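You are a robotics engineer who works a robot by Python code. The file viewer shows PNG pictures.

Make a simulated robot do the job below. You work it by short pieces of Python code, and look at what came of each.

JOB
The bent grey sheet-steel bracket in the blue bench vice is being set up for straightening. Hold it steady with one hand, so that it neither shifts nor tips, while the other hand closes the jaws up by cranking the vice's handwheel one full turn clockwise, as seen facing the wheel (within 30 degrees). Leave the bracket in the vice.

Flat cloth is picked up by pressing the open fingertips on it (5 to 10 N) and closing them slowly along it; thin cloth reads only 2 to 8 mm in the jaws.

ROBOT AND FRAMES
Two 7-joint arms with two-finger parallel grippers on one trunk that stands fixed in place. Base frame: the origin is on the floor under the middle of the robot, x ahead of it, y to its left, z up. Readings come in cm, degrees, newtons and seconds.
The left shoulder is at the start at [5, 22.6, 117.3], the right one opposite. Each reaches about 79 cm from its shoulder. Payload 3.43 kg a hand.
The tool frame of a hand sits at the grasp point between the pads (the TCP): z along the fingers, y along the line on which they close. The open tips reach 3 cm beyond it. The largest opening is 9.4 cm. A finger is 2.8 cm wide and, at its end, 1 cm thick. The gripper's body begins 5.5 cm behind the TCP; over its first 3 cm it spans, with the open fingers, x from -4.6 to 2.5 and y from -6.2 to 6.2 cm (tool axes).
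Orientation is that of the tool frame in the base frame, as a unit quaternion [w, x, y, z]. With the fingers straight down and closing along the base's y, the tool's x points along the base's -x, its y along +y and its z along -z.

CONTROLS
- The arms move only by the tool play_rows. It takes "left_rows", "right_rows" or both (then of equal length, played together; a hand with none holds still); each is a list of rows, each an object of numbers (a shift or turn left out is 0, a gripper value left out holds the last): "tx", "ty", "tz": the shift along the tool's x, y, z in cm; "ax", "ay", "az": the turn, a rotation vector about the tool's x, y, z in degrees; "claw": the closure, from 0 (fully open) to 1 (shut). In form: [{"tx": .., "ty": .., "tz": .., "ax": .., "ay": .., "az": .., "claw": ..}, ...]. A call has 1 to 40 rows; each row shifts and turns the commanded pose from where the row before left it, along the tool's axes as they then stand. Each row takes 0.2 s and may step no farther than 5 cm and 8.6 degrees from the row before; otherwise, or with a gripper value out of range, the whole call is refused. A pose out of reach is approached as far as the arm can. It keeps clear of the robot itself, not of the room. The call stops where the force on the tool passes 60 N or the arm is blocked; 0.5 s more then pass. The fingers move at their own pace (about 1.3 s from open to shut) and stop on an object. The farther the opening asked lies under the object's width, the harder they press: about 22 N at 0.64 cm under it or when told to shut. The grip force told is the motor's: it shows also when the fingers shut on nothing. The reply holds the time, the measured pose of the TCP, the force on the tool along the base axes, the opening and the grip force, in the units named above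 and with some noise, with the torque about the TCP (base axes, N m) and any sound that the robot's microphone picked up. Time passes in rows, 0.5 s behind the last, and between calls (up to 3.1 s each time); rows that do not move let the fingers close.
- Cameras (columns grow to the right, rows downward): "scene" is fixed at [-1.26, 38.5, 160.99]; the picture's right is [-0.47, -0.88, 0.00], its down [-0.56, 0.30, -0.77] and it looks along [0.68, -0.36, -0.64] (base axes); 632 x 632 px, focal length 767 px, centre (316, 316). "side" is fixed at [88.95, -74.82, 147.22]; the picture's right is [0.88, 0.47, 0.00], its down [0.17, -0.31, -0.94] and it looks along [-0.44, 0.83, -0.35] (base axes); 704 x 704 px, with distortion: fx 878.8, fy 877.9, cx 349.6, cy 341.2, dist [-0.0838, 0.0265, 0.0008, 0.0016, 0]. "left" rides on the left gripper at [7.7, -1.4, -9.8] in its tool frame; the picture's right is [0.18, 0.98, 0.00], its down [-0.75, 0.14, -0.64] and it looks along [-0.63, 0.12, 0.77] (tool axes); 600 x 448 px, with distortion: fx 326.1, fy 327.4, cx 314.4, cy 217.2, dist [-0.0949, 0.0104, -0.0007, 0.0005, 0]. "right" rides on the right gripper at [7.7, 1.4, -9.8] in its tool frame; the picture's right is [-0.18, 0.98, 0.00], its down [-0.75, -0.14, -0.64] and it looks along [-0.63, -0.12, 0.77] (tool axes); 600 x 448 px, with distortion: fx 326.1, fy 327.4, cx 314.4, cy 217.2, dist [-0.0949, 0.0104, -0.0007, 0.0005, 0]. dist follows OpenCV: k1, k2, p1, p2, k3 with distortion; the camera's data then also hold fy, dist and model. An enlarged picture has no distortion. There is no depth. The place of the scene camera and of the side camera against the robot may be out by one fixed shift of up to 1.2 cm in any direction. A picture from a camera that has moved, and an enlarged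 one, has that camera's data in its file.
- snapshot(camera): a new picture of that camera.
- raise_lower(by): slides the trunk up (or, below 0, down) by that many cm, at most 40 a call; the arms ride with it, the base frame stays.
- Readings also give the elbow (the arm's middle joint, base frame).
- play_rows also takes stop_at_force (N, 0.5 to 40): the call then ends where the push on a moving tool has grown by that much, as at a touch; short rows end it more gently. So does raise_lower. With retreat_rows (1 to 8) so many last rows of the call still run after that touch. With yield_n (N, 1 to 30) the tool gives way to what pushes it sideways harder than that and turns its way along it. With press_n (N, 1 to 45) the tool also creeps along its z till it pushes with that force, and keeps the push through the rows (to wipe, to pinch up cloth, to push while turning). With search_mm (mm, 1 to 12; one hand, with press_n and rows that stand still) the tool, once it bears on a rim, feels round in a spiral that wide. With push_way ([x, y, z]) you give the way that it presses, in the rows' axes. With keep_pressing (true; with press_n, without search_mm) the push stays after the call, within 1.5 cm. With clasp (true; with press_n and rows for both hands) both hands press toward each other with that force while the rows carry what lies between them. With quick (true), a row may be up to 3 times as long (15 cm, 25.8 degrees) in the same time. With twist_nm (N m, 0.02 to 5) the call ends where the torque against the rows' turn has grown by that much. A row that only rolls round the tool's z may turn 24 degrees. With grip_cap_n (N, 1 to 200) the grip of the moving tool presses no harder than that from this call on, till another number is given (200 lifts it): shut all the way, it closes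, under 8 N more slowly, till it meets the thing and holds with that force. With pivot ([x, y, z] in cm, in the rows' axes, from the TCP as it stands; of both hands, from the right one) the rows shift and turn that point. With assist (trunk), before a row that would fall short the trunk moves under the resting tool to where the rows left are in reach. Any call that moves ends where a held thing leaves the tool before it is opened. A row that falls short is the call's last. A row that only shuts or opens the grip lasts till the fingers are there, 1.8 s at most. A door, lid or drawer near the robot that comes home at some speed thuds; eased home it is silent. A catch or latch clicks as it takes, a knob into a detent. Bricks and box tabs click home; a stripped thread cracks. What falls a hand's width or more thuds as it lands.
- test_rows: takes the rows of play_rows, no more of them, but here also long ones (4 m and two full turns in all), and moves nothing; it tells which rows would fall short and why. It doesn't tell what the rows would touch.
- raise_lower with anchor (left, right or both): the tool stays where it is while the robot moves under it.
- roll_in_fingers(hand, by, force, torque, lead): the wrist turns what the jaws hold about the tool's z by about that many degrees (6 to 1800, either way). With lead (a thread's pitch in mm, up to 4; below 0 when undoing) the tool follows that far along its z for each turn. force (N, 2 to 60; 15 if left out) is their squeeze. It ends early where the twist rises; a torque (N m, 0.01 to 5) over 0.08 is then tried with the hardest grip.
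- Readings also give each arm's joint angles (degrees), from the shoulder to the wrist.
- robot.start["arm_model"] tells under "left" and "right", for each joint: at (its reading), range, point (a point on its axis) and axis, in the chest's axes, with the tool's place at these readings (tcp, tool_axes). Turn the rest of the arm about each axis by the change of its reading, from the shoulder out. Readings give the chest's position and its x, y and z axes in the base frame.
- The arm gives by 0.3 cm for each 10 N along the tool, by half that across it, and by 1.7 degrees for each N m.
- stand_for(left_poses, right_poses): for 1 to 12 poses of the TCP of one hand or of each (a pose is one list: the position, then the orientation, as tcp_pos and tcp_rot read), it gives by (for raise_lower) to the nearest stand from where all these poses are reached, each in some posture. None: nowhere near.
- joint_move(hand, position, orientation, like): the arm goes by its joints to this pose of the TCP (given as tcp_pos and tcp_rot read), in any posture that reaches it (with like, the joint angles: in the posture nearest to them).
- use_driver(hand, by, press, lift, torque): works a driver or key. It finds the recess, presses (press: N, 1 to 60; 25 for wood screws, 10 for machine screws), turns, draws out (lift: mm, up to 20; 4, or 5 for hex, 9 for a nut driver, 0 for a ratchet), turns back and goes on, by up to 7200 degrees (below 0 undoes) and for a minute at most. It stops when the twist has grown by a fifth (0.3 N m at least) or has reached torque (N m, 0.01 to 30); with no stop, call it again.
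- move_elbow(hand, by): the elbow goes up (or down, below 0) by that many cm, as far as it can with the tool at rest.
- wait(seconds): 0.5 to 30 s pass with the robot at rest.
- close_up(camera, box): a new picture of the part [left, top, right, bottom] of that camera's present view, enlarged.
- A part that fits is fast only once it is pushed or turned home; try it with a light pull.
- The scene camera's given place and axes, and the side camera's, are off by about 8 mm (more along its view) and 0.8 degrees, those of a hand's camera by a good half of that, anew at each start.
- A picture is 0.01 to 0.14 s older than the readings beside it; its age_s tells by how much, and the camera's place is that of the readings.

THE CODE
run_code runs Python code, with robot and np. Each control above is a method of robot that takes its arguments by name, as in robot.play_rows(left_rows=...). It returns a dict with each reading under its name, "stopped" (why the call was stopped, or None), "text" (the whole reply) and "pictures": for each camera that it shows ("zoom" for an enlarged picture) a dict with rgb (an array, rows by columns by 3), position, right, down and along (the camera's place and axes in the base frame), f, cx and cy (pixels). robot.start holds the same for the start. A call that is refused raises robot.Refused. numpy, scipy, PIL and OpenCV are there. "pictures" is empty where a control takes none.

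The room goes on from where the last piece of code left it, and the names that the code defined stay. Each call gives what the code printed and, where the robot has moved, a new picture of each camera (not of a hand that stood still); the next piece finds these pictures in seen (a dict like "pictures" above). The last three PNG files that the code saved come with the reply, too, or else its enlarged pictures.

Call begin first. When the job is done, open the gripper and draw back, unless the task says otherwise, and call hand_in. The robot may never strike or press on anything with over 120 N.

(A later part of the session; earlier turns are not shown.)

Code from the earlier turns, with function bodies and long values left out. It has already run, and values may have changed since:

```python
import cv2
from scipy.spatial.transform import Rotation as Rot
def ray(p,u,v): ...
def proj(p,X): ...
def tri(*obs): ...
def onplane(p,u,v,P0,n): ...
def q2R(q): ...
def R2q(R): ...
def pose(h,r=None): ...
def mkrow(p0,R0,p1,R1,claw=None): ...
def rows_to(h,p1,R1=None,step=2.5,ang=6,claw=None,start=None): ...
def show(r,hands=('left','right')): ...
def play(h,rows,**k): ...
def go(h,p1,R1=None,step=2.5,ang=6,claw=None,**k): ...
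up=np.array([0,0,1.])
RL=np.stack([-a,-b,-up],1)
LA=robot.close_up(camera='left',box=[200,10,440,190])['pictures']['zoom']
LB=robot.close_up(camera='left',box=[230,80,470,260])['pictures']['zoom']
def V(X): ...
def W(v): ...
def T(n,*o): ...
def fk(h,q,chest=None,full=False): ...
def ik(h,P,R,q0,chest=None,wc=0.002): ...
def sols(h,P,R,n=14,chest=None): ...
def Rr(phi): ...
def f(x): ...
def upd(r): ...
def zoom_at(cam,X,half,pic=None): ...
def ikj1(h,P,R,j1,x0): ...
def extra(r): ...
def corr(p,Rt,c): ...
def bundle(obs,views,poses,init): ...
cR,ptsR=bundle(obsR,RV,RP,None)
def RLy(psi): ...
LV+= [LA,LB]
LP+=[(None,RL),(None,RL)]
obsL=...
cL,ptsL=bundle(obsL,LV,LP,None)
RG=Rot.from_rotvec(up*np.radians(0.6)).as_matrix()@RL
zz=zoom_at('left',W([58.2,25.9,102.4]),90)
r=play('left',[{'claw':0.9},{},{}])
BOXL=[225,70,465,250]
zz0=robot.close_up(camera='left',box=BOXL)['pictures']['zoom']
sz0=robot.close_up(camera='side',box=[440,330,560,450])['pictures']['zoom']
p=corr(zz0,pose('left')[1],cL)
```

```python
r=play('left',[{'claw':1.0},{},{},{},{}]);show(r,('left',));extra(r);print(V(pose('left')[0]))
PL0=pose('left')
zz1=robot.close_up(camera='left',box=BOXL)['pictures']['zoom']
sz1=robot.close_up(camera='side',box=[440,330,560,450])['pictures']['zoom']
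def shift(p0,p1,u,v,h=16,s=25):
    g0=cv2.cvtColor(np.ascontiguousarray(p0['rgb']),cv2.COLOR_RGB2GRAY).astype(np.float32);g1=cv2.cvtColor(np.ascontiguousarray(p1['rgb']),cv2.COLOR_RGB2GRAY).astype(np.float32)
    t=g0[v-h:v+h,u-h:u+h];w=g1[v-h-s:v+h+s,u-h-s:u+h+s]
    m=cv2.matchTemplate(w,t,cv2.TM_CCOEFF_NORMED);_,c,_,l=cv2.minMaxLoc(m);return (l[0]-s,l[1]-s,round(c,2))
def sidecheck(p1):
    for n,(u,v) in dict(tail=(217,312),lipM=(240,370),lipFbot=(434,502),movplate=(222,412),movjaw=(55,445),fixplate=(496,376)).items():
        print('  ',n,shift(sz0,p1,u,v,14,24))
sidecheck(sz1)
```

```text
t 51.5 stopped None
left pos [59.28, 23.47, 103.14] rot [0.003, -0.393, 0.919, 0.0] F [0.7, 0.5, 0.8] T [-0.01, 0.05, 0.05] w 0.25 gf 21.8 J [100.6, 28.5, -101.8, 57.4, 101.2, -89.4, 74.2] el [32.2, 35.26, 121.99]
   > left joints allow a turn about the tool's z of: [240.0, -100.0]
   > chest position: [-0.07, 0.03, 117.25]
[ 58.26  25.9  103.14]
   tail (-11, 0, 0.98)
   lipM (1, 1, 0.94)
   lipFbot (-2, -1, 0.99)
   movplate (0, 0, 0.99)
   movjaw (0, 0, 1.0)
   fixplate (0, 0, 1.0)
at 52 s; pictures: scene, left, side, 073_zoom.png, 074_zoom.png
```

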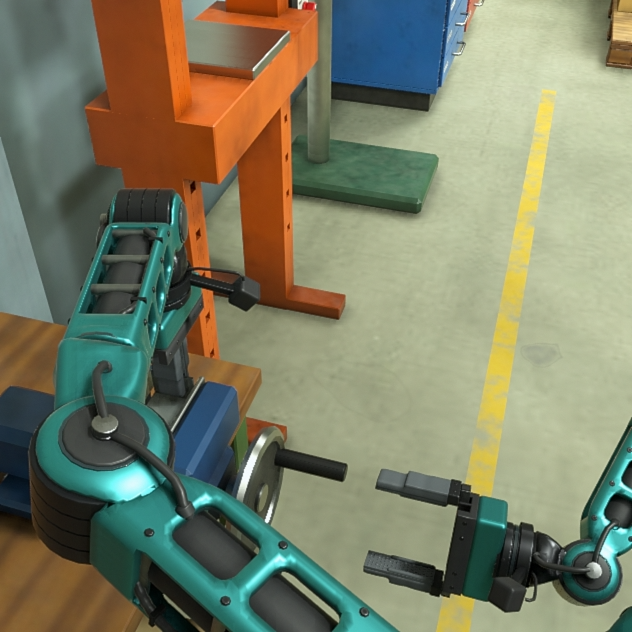

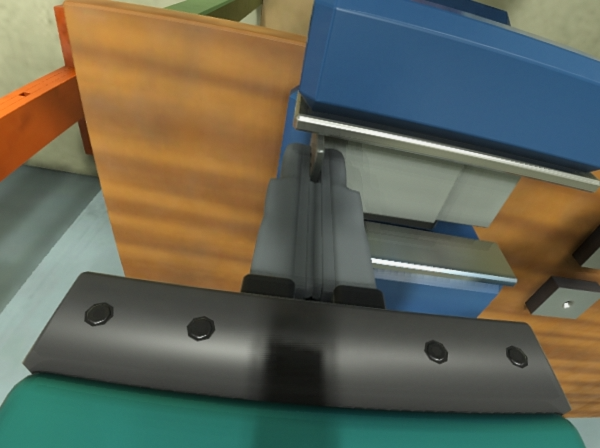

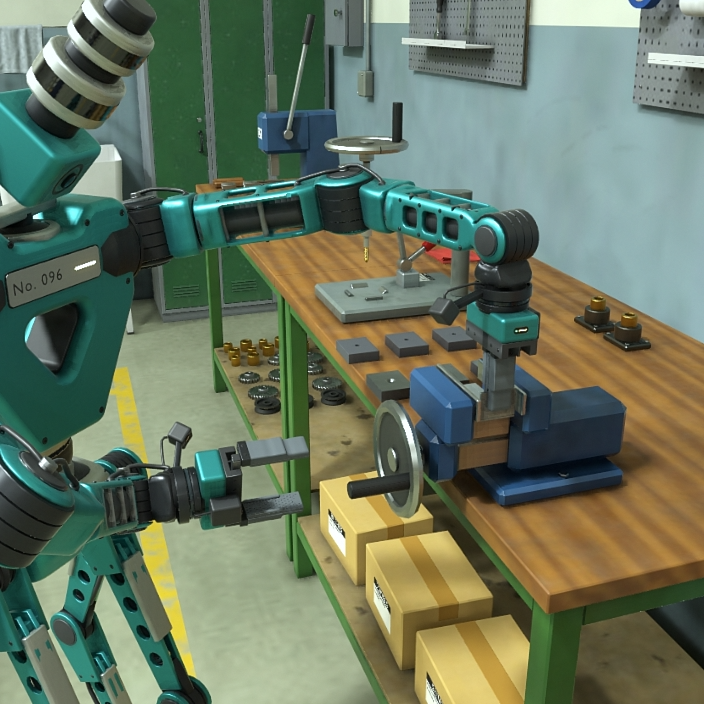

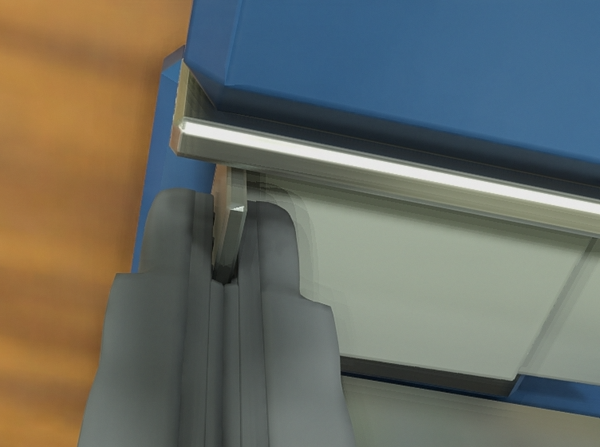

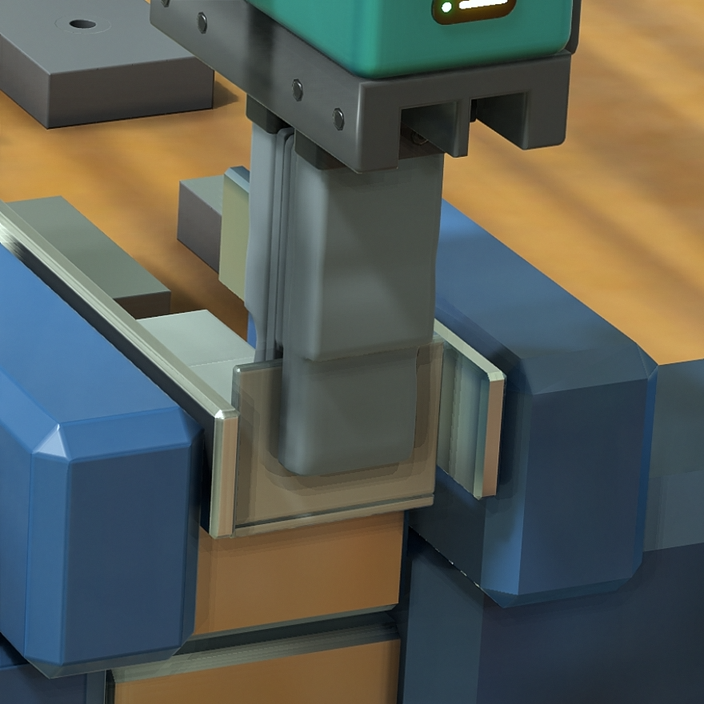

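```python
r=play('left',[{'az':0.4},{'az':0.4},{'az':0.4},{},{},{}]);show(r,('left',));print(V(pose('left')[0]))
sz1=robot.close_up(camera='side',box=[440,330,560,450])['pictures']['zoom'];sidecheck(sz1)
zz1=robot.close_up(camera='left',box=[280,80,580,304])['pictures']['zoom']
PL0=pose('left')
```

```text
t 52.8 stopped None
left pos [59.27, 23.46, 103.14] rot [0.003, -0.384, 0.923, 0.001] F [-0.2, -0.6, 0.4] T [0.02, 0.04, 0.01] w 0.25 gf 21.8 J [100.6, 28.5, -101.6, 57.4, 101.1, -89.5, 73.0] el [32.2, 35.26, 121.99]
[ 58.25  25.9  103.14]
   tail (-2, 0, 1.0)
   lipM (-1, 0, 0.94)
   lipFbot (-1, 0, 0.99)
   movplate (0, 0, 0.99)
   movjaw (0, 0, 1.0)
   fixplate (0, 0, 1.0)
at 53 s; pictures: scene, side, 077_zoom.png, 078_zoom.png
```

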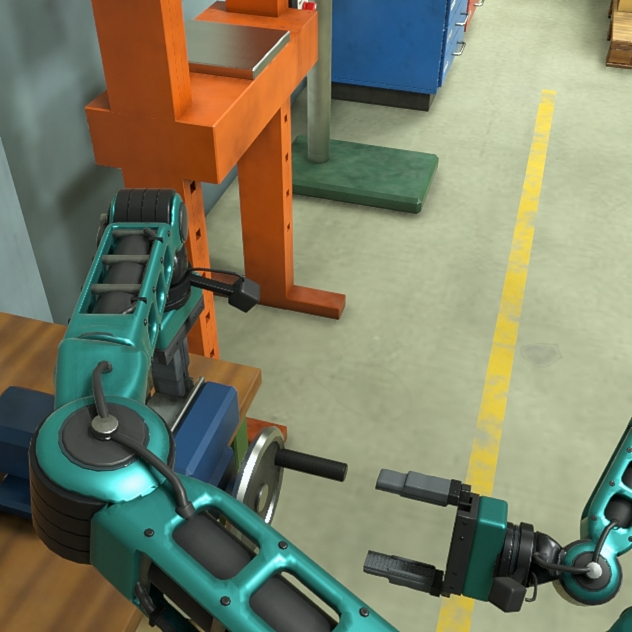

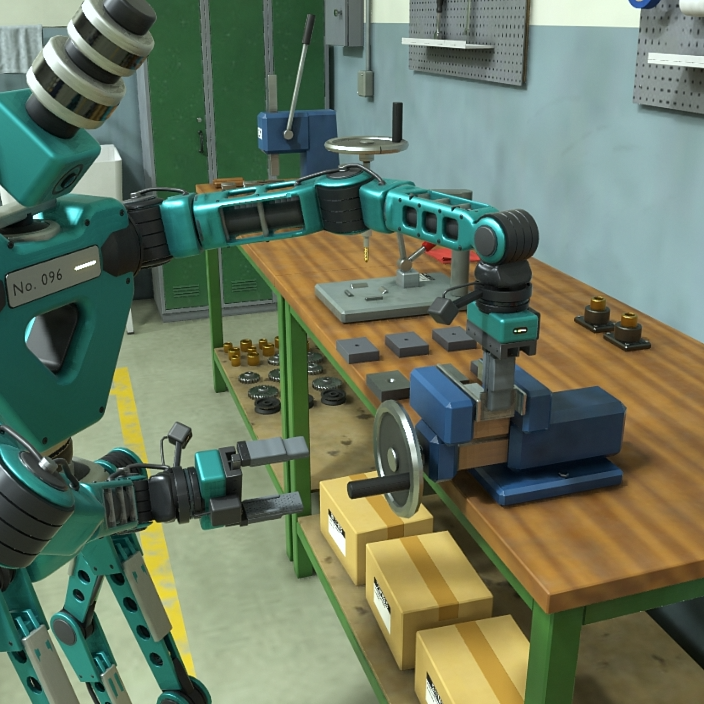

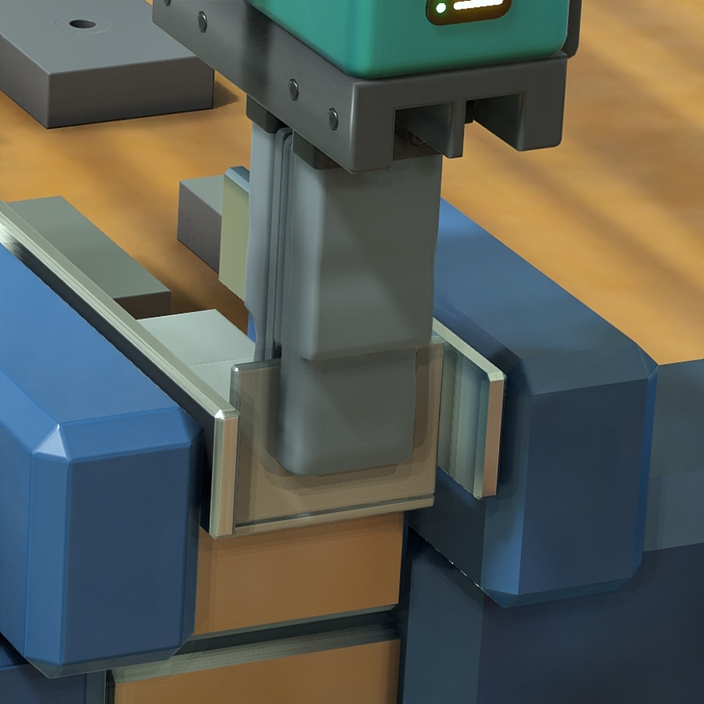

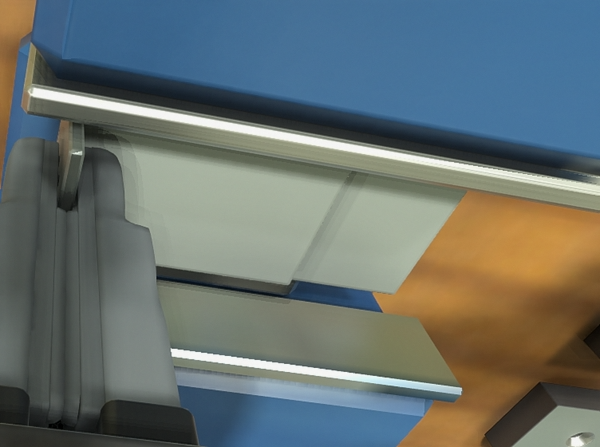

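```python
HB,HZ,RAD,A0=20.46,92.06,5.85,39.4
def crank(th,A=None,phi=None):
    t=np.radians(th)
    return W([A0 if A is None else A,HB+RAD*np.cos(t),HZ-RAD*np.sin(t)]),Rr(th-90 if phi is None else phi)
pre=crank(0,33)
rows=rows_to('right',*pre,step=5,ang=20)+[mkrow(*pre,*crank(0))]+[mkrow(*crank(t),*crank(t+12)) for t in range(0,372,12)]
print(len(rows),robot.test_rows(right_rows=rows)['text'])
r=go('right',*pre,step=1.5,ang=5,claw=0.55);extra(r)
r=play('right',[{},{}]);show(r);print(V(pose('right')[0]))
zr=robot.close_up(camera='right',box=[170,20,450,229])['pictures']['zoom']
print(proj(corr(zr,pose('right')[1],cR),[ptsR['he'],ptsR['hub']]))
```

```text
34 every row is in reach
t 54.4 stopped None
right pos [42.04, 5.29, 92.06] rot [0.267, 0.264, 0.656, 0.654] F [-0.4, -0.5, -0.4] T [-0.05, -0.04, -0.02] w 4.18 gf 0.1 J [76.8, 20.7, -129.1, 110.4, -50.8, -64.1, -141.7] el [32.55, -31.65, 109.41]
   > right joints allow a turn about the tool's z of: [360.0, -40.0]
   > chest position: [-0.07, 0.03, 117.24]
t 54.9 stopped None
left pos [59.27, 23.46, 103.14] rot [0.003, -0.384, 0.923, 0.001] F [-0.1, -0.5, 0.4] T [-0.04, 0.01, 0.01] w 0.25 gf 22.4 J [100.6, 28.5, -101.6, 57.4, 101.1, -89.5, 73.0] el [32.2, 35.26, 121.99]
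right pos [42.03, 5.3, 92.08] rot [0.266, 0.266, 0.655, 0.655] F [0.0, -0.5, -0.3] T [-0.01, -0.03, -0.01] w 4.18 gf 0.0 J [76.8, 20.7, -129.1, 110.4, -50.8, -64.2, -141.7] el [33.11, -31.75, 109.55]
[33.21 26.3  92.08]
[[292.8  287.65]
 [253.9  -36.47]]
at 55 s; pictures: scene, right, side, 083_zoom.png
```

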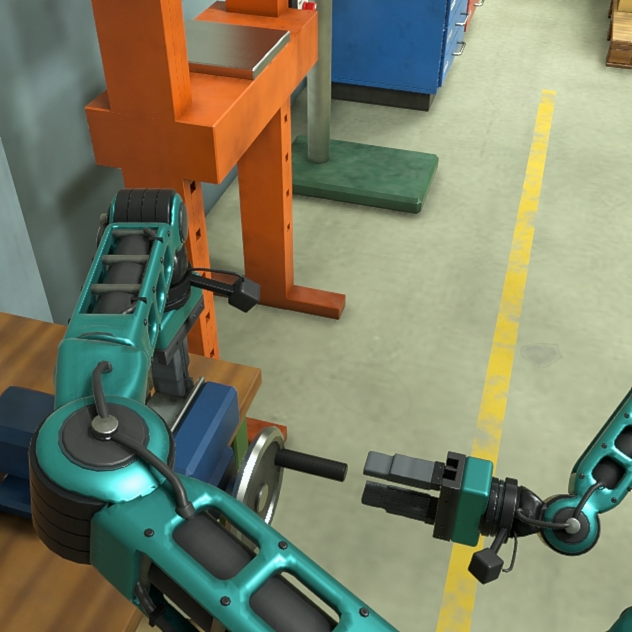

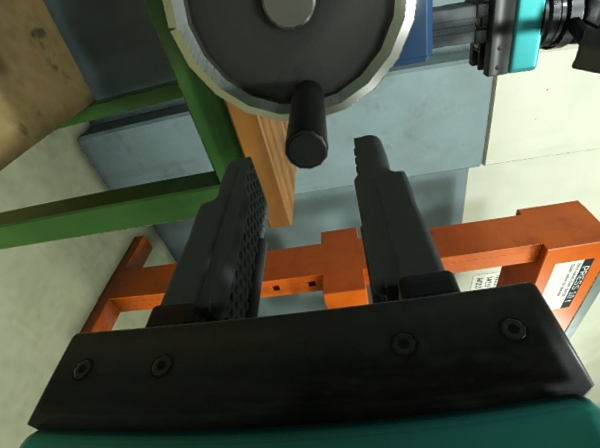

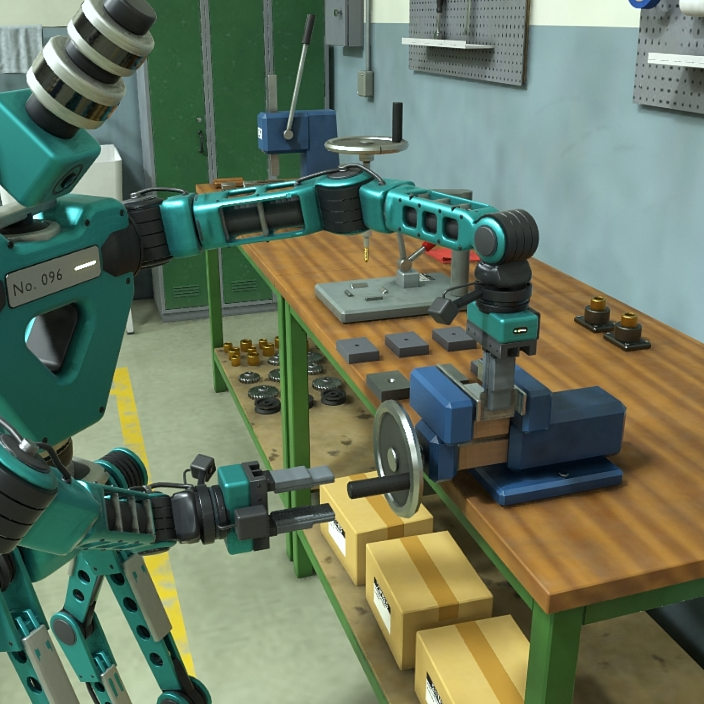

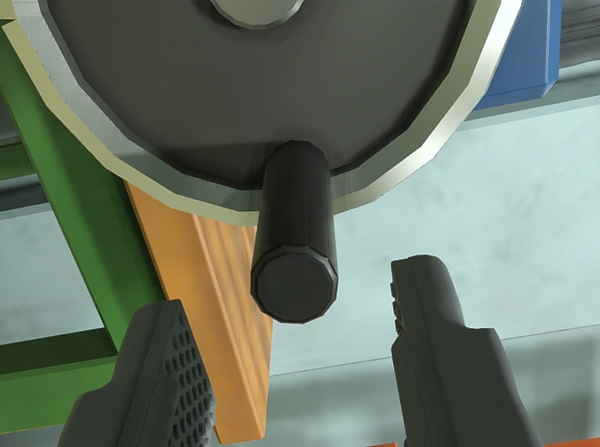

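```python
r=go('right',*crank(0),step=0.6,stop_at_force=6);extra(r)
r=play('right',[{},{}]);print(V(pose('right')[0]))
if r['stopped'] is None:
    r=play('right',[{'claw':1.0},{},{},{},{}],grip_cap_n=14);show(r);extra(r);print(V(pose('right')[0]))
wz0=robot.close_up(camera='side',box=[310,385,450,525])['pictures']['zoom']
```

```text
t 57.7 stopped None
right pos [46.35, 9.68, 92.08] rot [0.269, 0.268, 0.654, 0.654] F [-0.9, 1.0, -0.1] T [0.0, 0.03, 0.0] w 4.18 gf 0.0 J [76.4, 13.3, -124.6, 98.6, -46.7, -58.4, -139.3] el [33.78, -28.07, 109.13]
   > right joints allow a turn about the tool's z of: [360.0, -50.0]
   > chest position: [-0.07, 0.03, 117.24]
[39.33 26.33 92.05]
t 60.2 stopped None
left pos [59.3, 23.47, 103.13] rot [0.002, -0.384, 0.923, 0.001] F [-0.6, -0.7, 1.1] T [0.01, 0.03, -0.01] w 0.25 gf 22.3 J [100.6, 28.5, -101.6, 57.4, 101.1, -89.5, 73.0] el [32.2, 35.26, 121.99]
right pos [46.38, 9.6, 91.93] rot [0.27, 0.267, 0.654, 0.654] F [-0.5, 0.7, -3.2] T [0.05, -0.09, -0.01] w 2.18 gf 12.6 J [76.2, 13.4, -124.7, 98.5, -46.9, -58.5, -139.3] el [33.78, -28.07, 109.13]
   > right joints allow a turn about the tool's z of: [360.0, -50.0]
   > chest position: [-0.03, 0.04, 117.24]
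[39.32 26.4  91.93]
at 60 s; pictures: scene, right, side, 088_zoom.png
```

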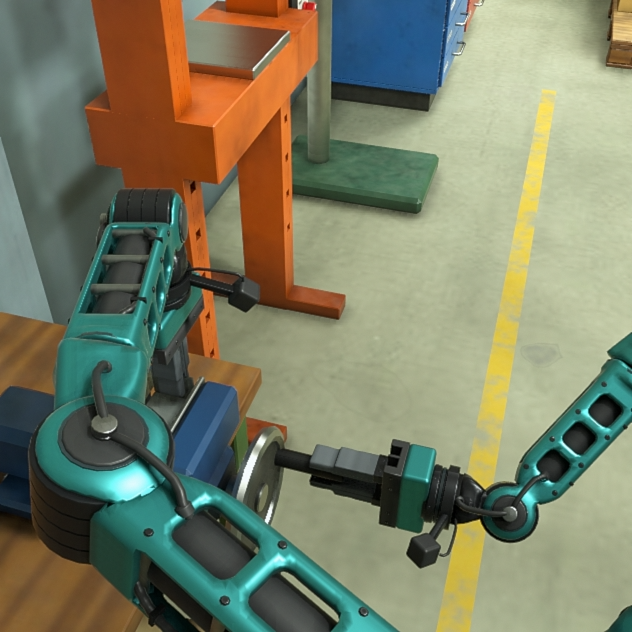

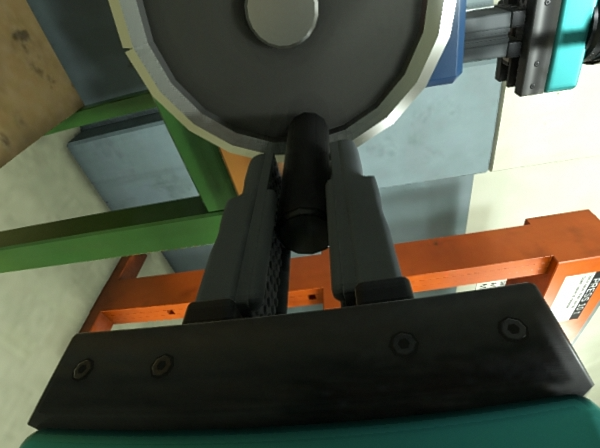

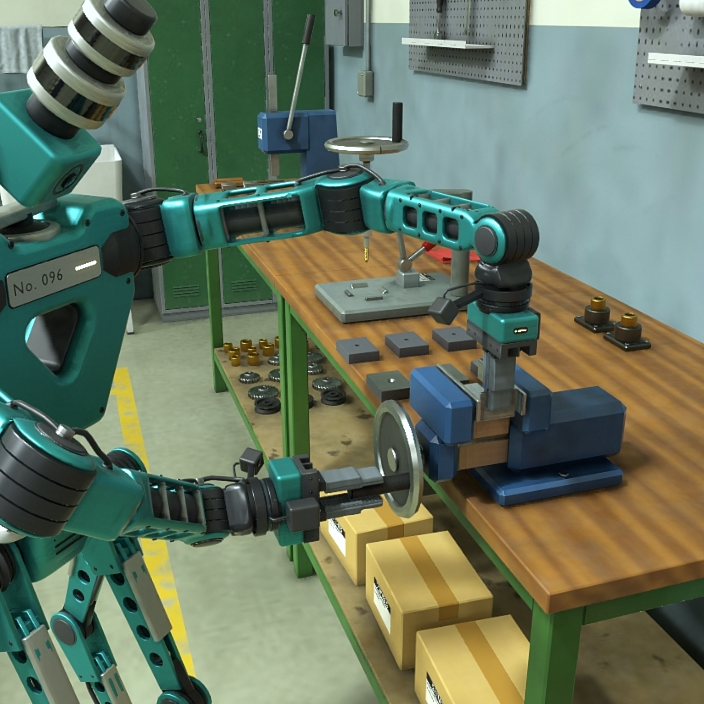

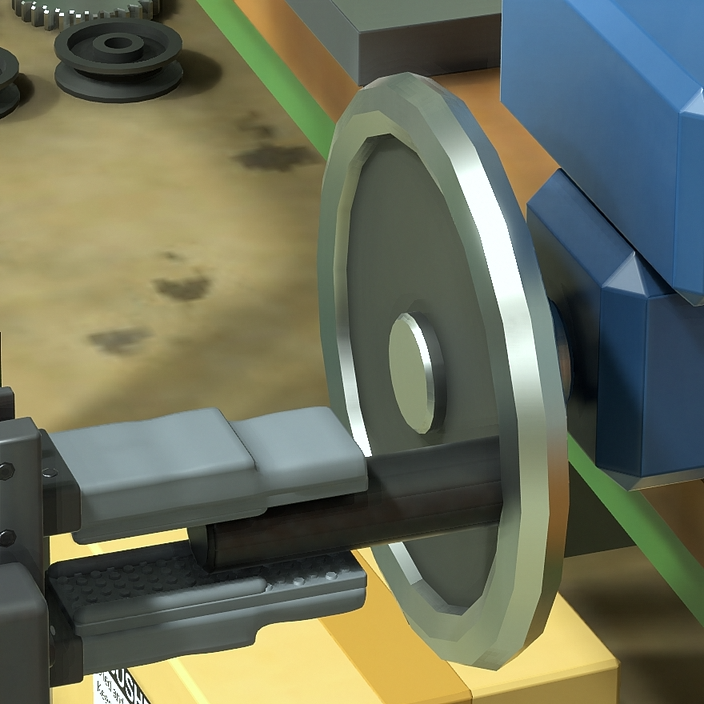

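```python
LEAD=0.4
def cp(th): return crank(th,A0+LEAD*th/360)
log=[]
def report(r):
    p,R=pose('right');v=V(p);F=V(r['right_contact_force']);Tq=V(r['right_wrist_torque'])
    th=np.degrees(np.arctan2(-(v[2]-HZ),v[1]-HB));t=np.radians(th)
    er=np.array([0,np.cos(t),-np.sin(t)]);et=np.array([0,-np.sin(t),-np.cos(t)])
    print('theta %.1f rad %.2f A %.2f | F axial %.1f radial %.1f tang %.1f | T'%(th%360,np.hypot(v[2]-HZ,v[1]-HB),v[0],F[0],F@er,F@et),Tq,'w',r['right_gripper_width'],'stop',r['stopped'])
    print('   left dpos',V(pose('left')[0]-PL0[0]),'drot',np.degrees(Rot.from_matrix(PL0[1].T@pose('left')[1]).as_rotvec()),'F',V(r['left_contact_force']),'T',V(r['left_wrist_torque']),'w',r['left_gripper_width'],r['left_gripper_force'],'J',r['right_joint angles'])
    log.append((th,v,F));extra(r)
def turn(t0,t1,d=5,lim=25):
    n=int(round(abs(t1-t0)/d));ts=np.linspace(t0,t1,n+1)
    r=play('right',[mkrow(*cp(ts[i]),*cp(ts[i+1])) for i in range(n)]+[{},{}],stop_at_force=lim);report(r);return r
r=turn(0,45)
sz1=robot.close_up(camera='side',box=[440,330,560,450])['pictures']['zoom'];sidecheck(sz1)
```

```text
theta 38.3 rad 5.94 A 39.35 | F axial -4.2 radial 2.8 tang -8.7 | T [ 0.09 -0.19  0.31] w 2.17 stop None
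   left dpos [-0.24  0.14  0.06] drot [0. 0. 0.] F [-0.85 -0.29  1.  ] T [-0.01 -0.01  0.  ] w 0.25 21.8 J [62.8, 14.6, -115.3, 92.1, -55.8, -52.8, -98.5]
   > right joints allow a turn about the tool's z of: [360.0, -90.0]
   > chest position: [0.08, -0.02, 117.4]
   tail (-2, 1, 0.99)
   lipM (-2, 1, 0.94)
   lipFbot (-2, 1, 0.99)
   movplate (2, 0, 0.96)
   movjaw (2, 0, 1.0)
   fixplate (0, 0, 1.0)
at 63 s; pictures: scene, right, side, 091_zoom.png
```

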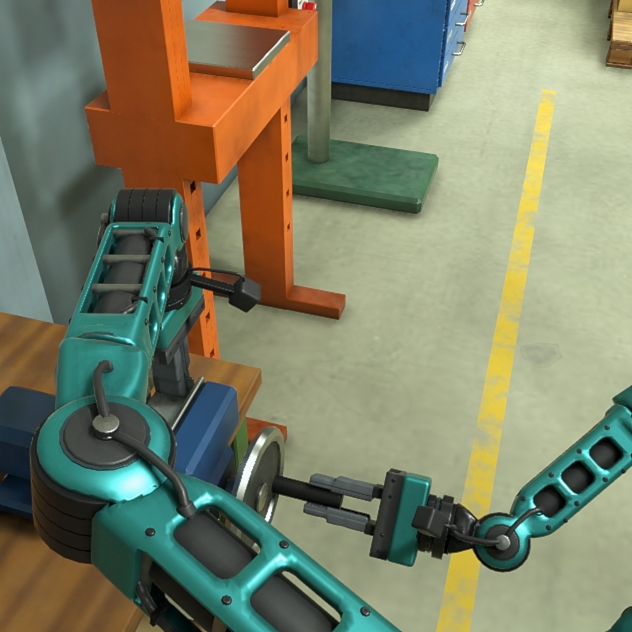

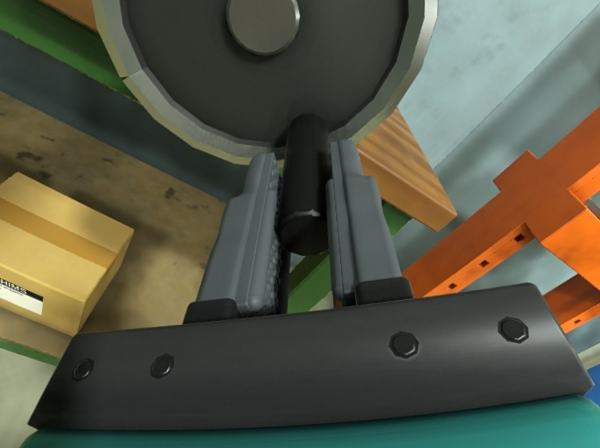

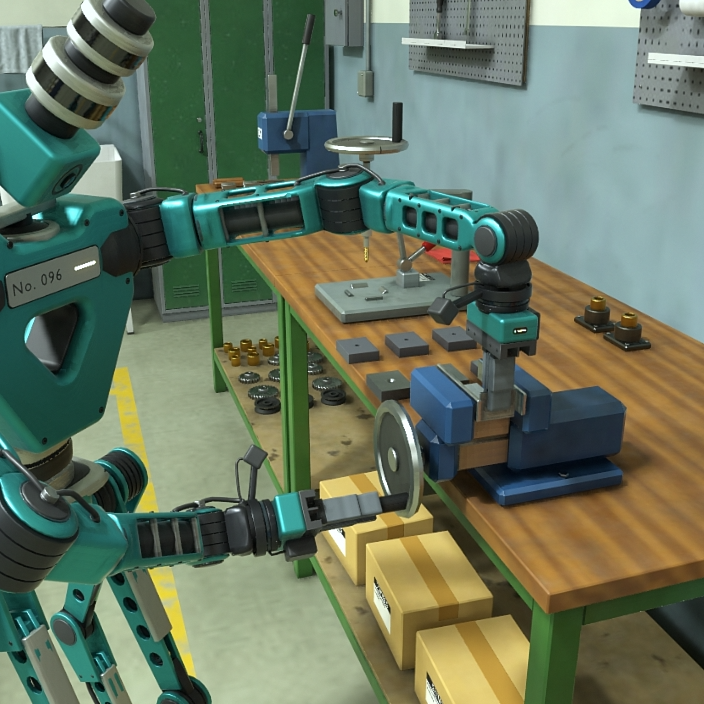

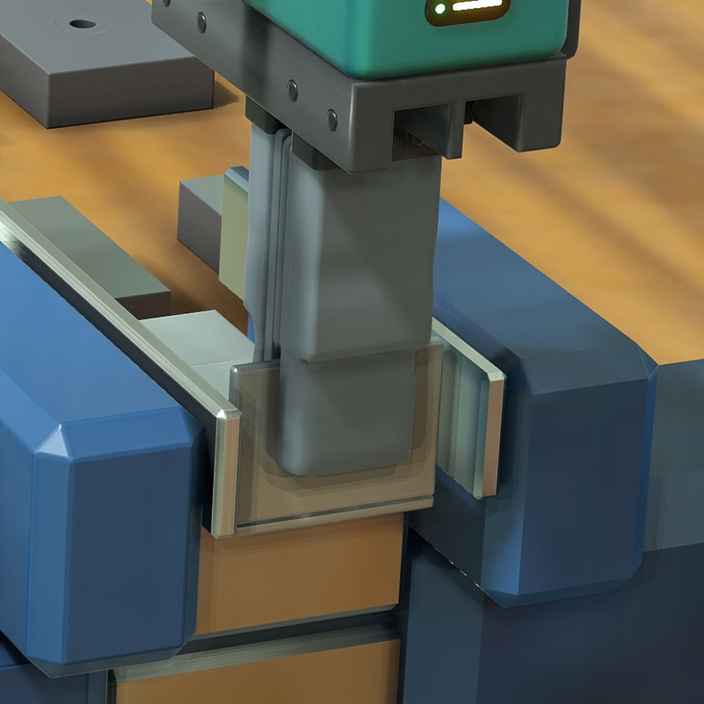

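```python
r=turn(45,115)
if r['stopped'] is None and np.linalg.norm(r['right_contact_force'])<22:
    r=turn(115,185)
sz1=robot.close_up(camera='side',box=[440,330,560,450])['pictures']['zoom'];sidecheck(sz1)
zz1=robot.close_up(camera='left',box=[280,80,580,304])['pictures']['zoom']
```

```text
theta 107.1 rad 5.94 A 39.56 | F axial 0.6 radial 1.2 tang -9.3 | T [0.1  0.09 0.15] w 2.18 stop None
   left dpos [-0.02  0.05  0.  ] drot [-0.04  0.11  0.  ] F [-0.07 -0.5   1.4 ] T [-0.01  0.02  0.02] w 0.25 22.1 J [46.3, 10.4, -102.3, 89.6, -60.0, -48.0, -42.8]
   > right joints allow a turn about the tool's z of: [200.0, -160.0]
   > chest position: [0.13, 0.03, 117.25]
theta 184.1 rad 5.88 A 39.67 | F axial -2.1 radial 1.8 tang -10.4 | T [ 0.1   0.03 -0.03] w 2.19 stop None
   left dpos [-0.02 -0.02  0.05] drot [0. 0. 0.] F [-0.7 -1.   0.4] T [ 0.   -0.01  0.  ] w 0.25 22.2 J [33.0, 7.8, -84.3, 99.4, -51.3, -41.0, -1.4]
   > right joints allow a turn about the tool's z of: [80.0, -230.0]
   > chest position: [0.11, 0.05, 117.25]
   tail (0, 0, 0.99)
   lipM (1, 0, 0.94)
   lipFbot (1, 0, 0.98)
   movplate (9, -1, 0.94)
   movjaw (9, -1, 1.0)
   fixplate (0, 0, 1.0)
at 69 s; pictures: scene, right, side, 095_zoom.png, 096_zoom.png
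```

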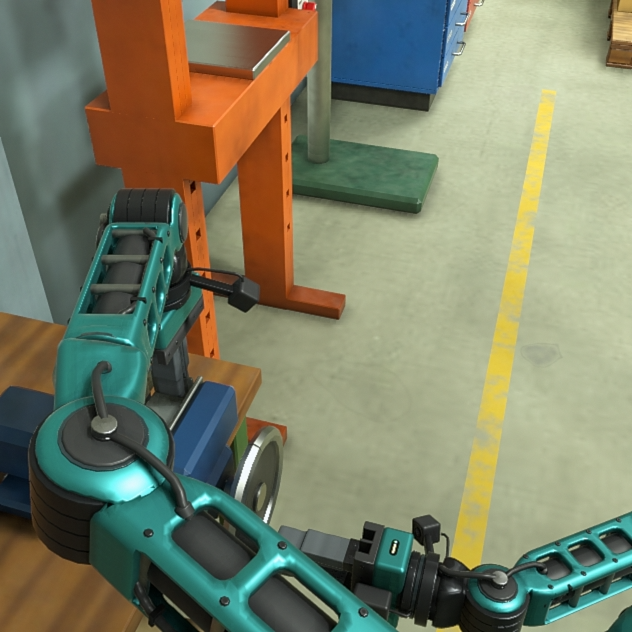

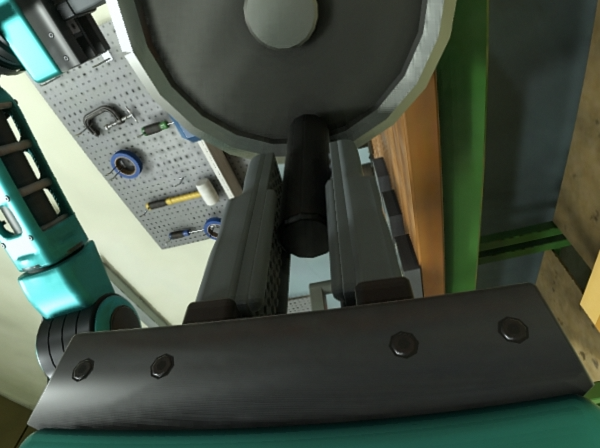

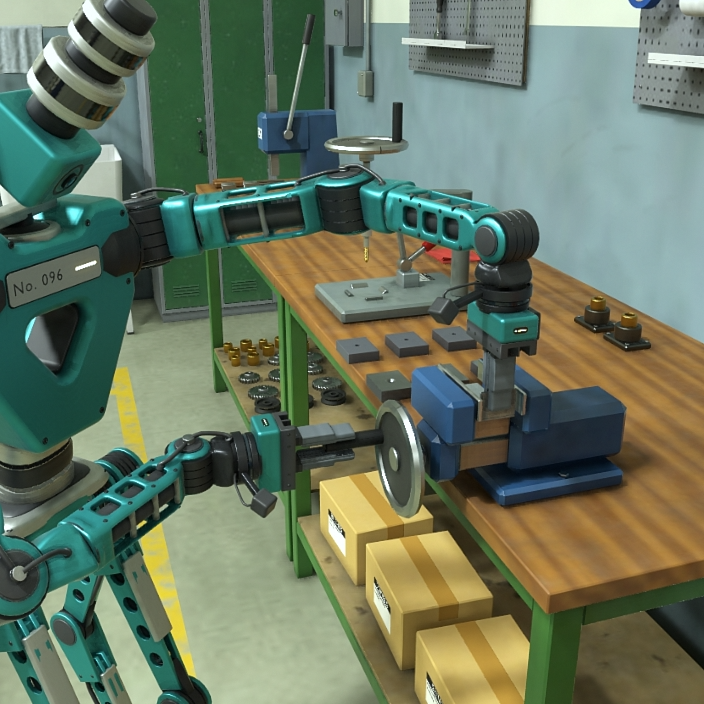

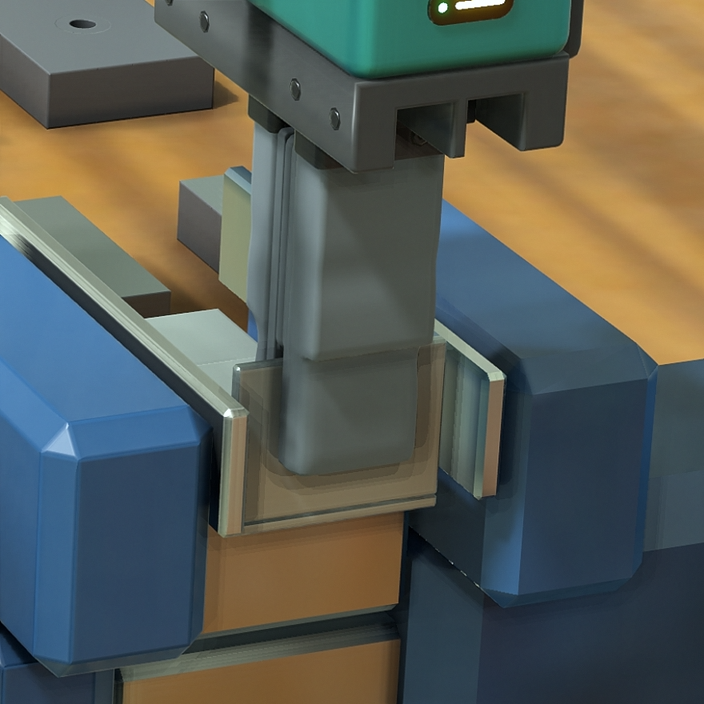

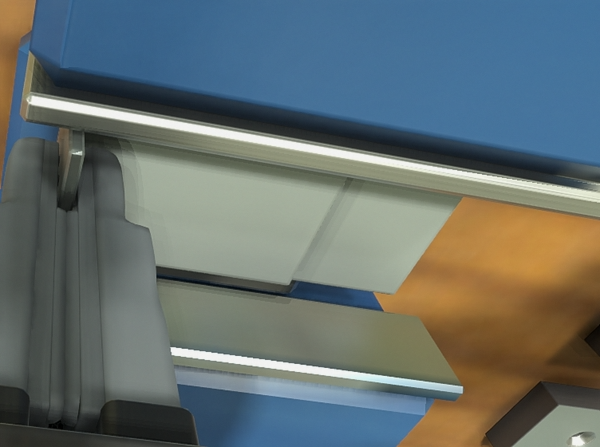

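```python
ts=np.linspace(185,365,37)
t=robot.test_rows(right_rows=[mkrow(*cp(ts[i]),*cp(ts[i+1])) for i in range(36)])['text'];print(t)
if 'every row' in t:
    r=turn(185,245)
    if r['stopped'] is None and np.linalg.norm(r['right_contact_force'])<22 and np.linalg.norm(r['left_contact_force'])<5:
        r=turn(245,300)
sz1=robot.close_up(camera='side',box=[440,330,560,450])['pictures']['zoom'];sidecheck(sz1)
zz1=robot.close_up(camera='left',box=[280,80,580,304])['pictures']['zoom']
```

```text
every row is in reach
theta 243.7 rad 5.86 A 39.71 | F axial -0.4 radial -5.8 tang -7.4 | T [-0.03  0.13 -0.23] w 2.19 stop None
   left dpos [-0.04 -0.04  0.05] drot [0. 0. 0.] F [0.91 0.5  1.2 ] T [ 0.01  0.02 -0.01] w 0.25 21.8 J [23.4, 7.2, -66.2, 106.9, -33.3, -32.7, 29.5]
   > right joints allow a turn about the tool's z of: [40.0, -300.0]
   > chest position: [-0.07, 0.0, 117.18]
theta 296.3 rad 5.89 A 39.75 | F axial -2.2 radial -6.1 tang -7.0 | T [-0.06 -0.14 -0.31] w 2.19 stop None
   left dpos [-0.01 -0.08  0.06] drot [0. 0. 0.] F [2.05 0.52 0.3 ] T [ 0.    0.   -0.01] w 0.25 22.1 J [15.3, 5.3, -50.1, 106.6, -8.2, -23.7, 52.7]
   > right joints allow a turn about the tool's z of: [40.0, -350.0]
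   > chest position: [-0.11, 0.02, 117.18]
   tail (0, -1, 1.0)
   lipM (0, -1, 0.93)
   lipFbot (0, -2, 0.98)
   movplate (14, -2, 0.93)
   movjaw (14, -2, 0.99)
   fixplate (0, 0, 1.0)
at 75 s; pictures: scene, right, side, 101_zoom.png, 102_zoom.png
```

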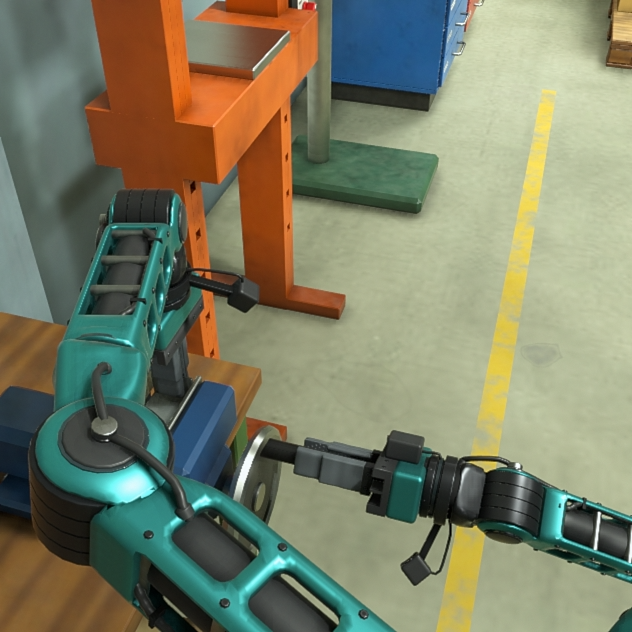

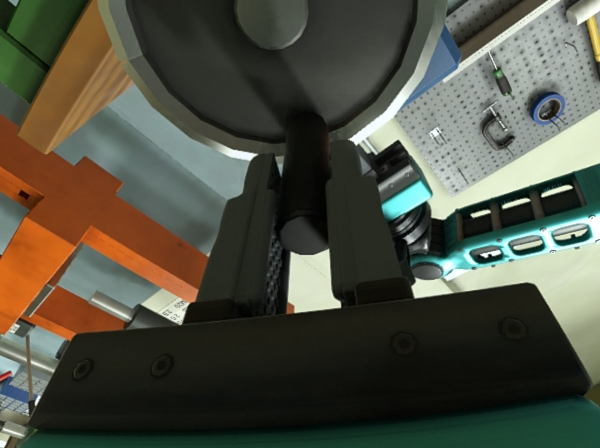

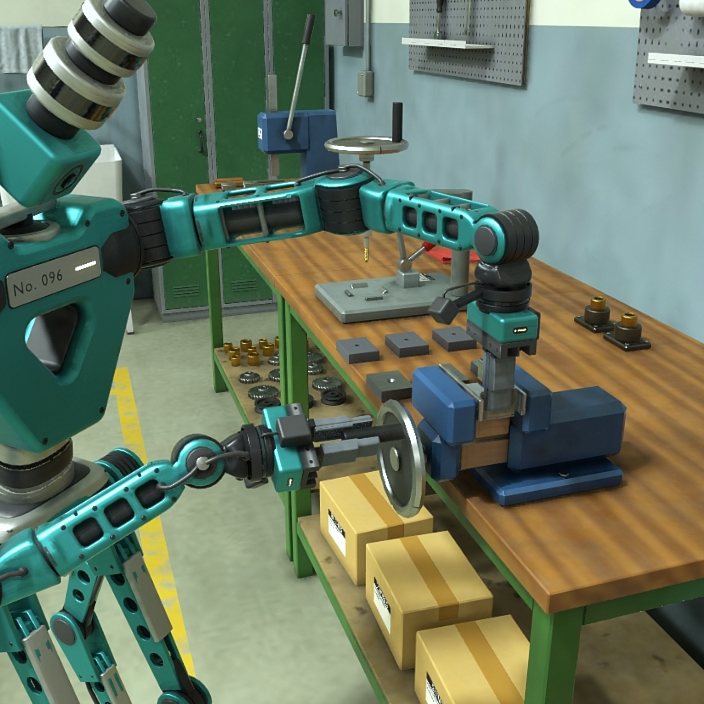

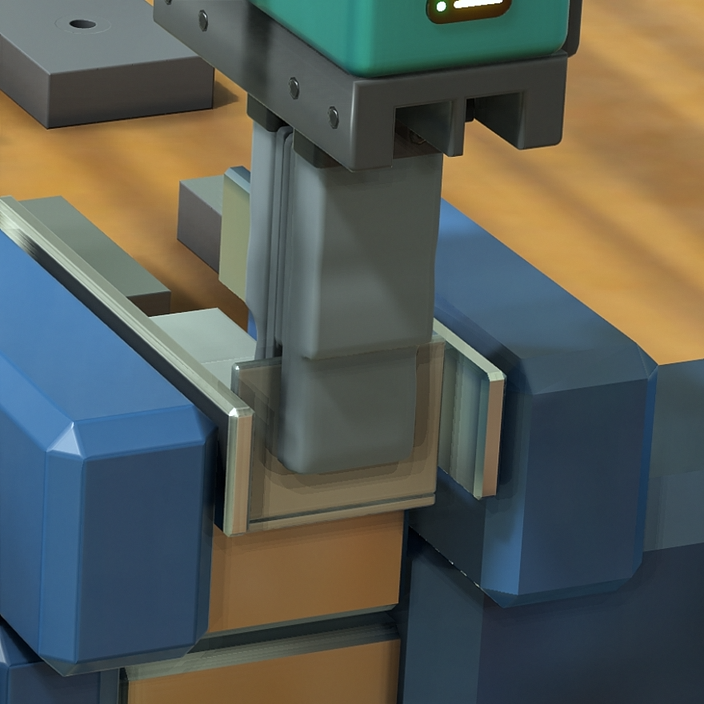

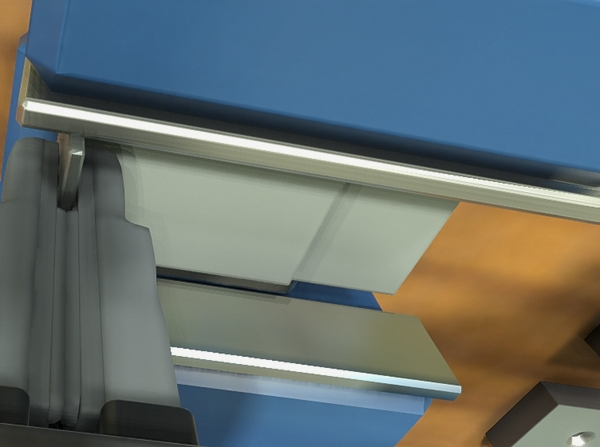

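```python
ts=np.linspace(300,365,14)
t=robot.test_rows(right_rows=[mkrow(*cp(ts[i]),*cp(ts[i+1])) for i in range(13)])['text'];print(t)
if 'every row' in t:
    r=turn(300,335,lim=15)
    if r['stopped'] is None and np.linalg.norm(r['right_contact_force'])<20 and np.linalg.norm(r['left_contact_force'])<6:
        r=turn(335,365,lim=15)
sz1=robot.close_up(camera='side',box=[440,330,560,450])['pictures']['zoom'];sidecheck(sz1)
wz1=robot.close_up(camera='side',box=[310,385,450,525])['pictures']['zoom']
```

```text
every row is in reach
theta 328.6 rad 5.98 A 39.67 | F axial -4.7 radial -2.2 tang -7.5 | T [-0.01 -0.27 -0.15] w 2.19 stop None
   left dpos [ 0.04  0.01 -0.04] drot [0.   0.   0.15] F [3.61 0.11 0.4 ] T [-0.01  0.01 -0.02] w 0.25 22.2 J [12.1, 4.2, -43.6, 102.5, 8.6, -18.0, 68.1]
   > right joints allow a turn about the tool's z of: [30.0, -360.0]
   > chest position: [-0.04, 0.03, 117.22]
theta 357.2 rad 6.08 A 39.85 | F axial -4.3 radial -1.0 tang -7.6 | T [ 0.06 -0.3   0.04] w 2.16 stop None
   left dpos [ 0.07  0.01 -0.04] drot [-0.11 -0.04  0.15] F [ 4.09  0.75 -0.3 ] T [ 0.02  0.05 -0.06] w 0.25 21.7 J [9.5, 2.6, -40.3, 97.8, 23.8, -13.5, 79.8]
   > right joints allow a turn about the tool's z of: [20.0, -360.0]
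   > chest position: [-0.03, 0.0, 117.23]
   tail (2, -2, 1.0)
   lipM (2, -2, 0.93)
   lipFbot (3, -3, 0.98)
   movplate (17, -2, 0.92)
   movjaw (17, -3, 0.99)
   fixplate (0, 0, 1.0)
at 79 s; pictures: scene, right, side, 107_zoom.png, 108_zoom.png
```

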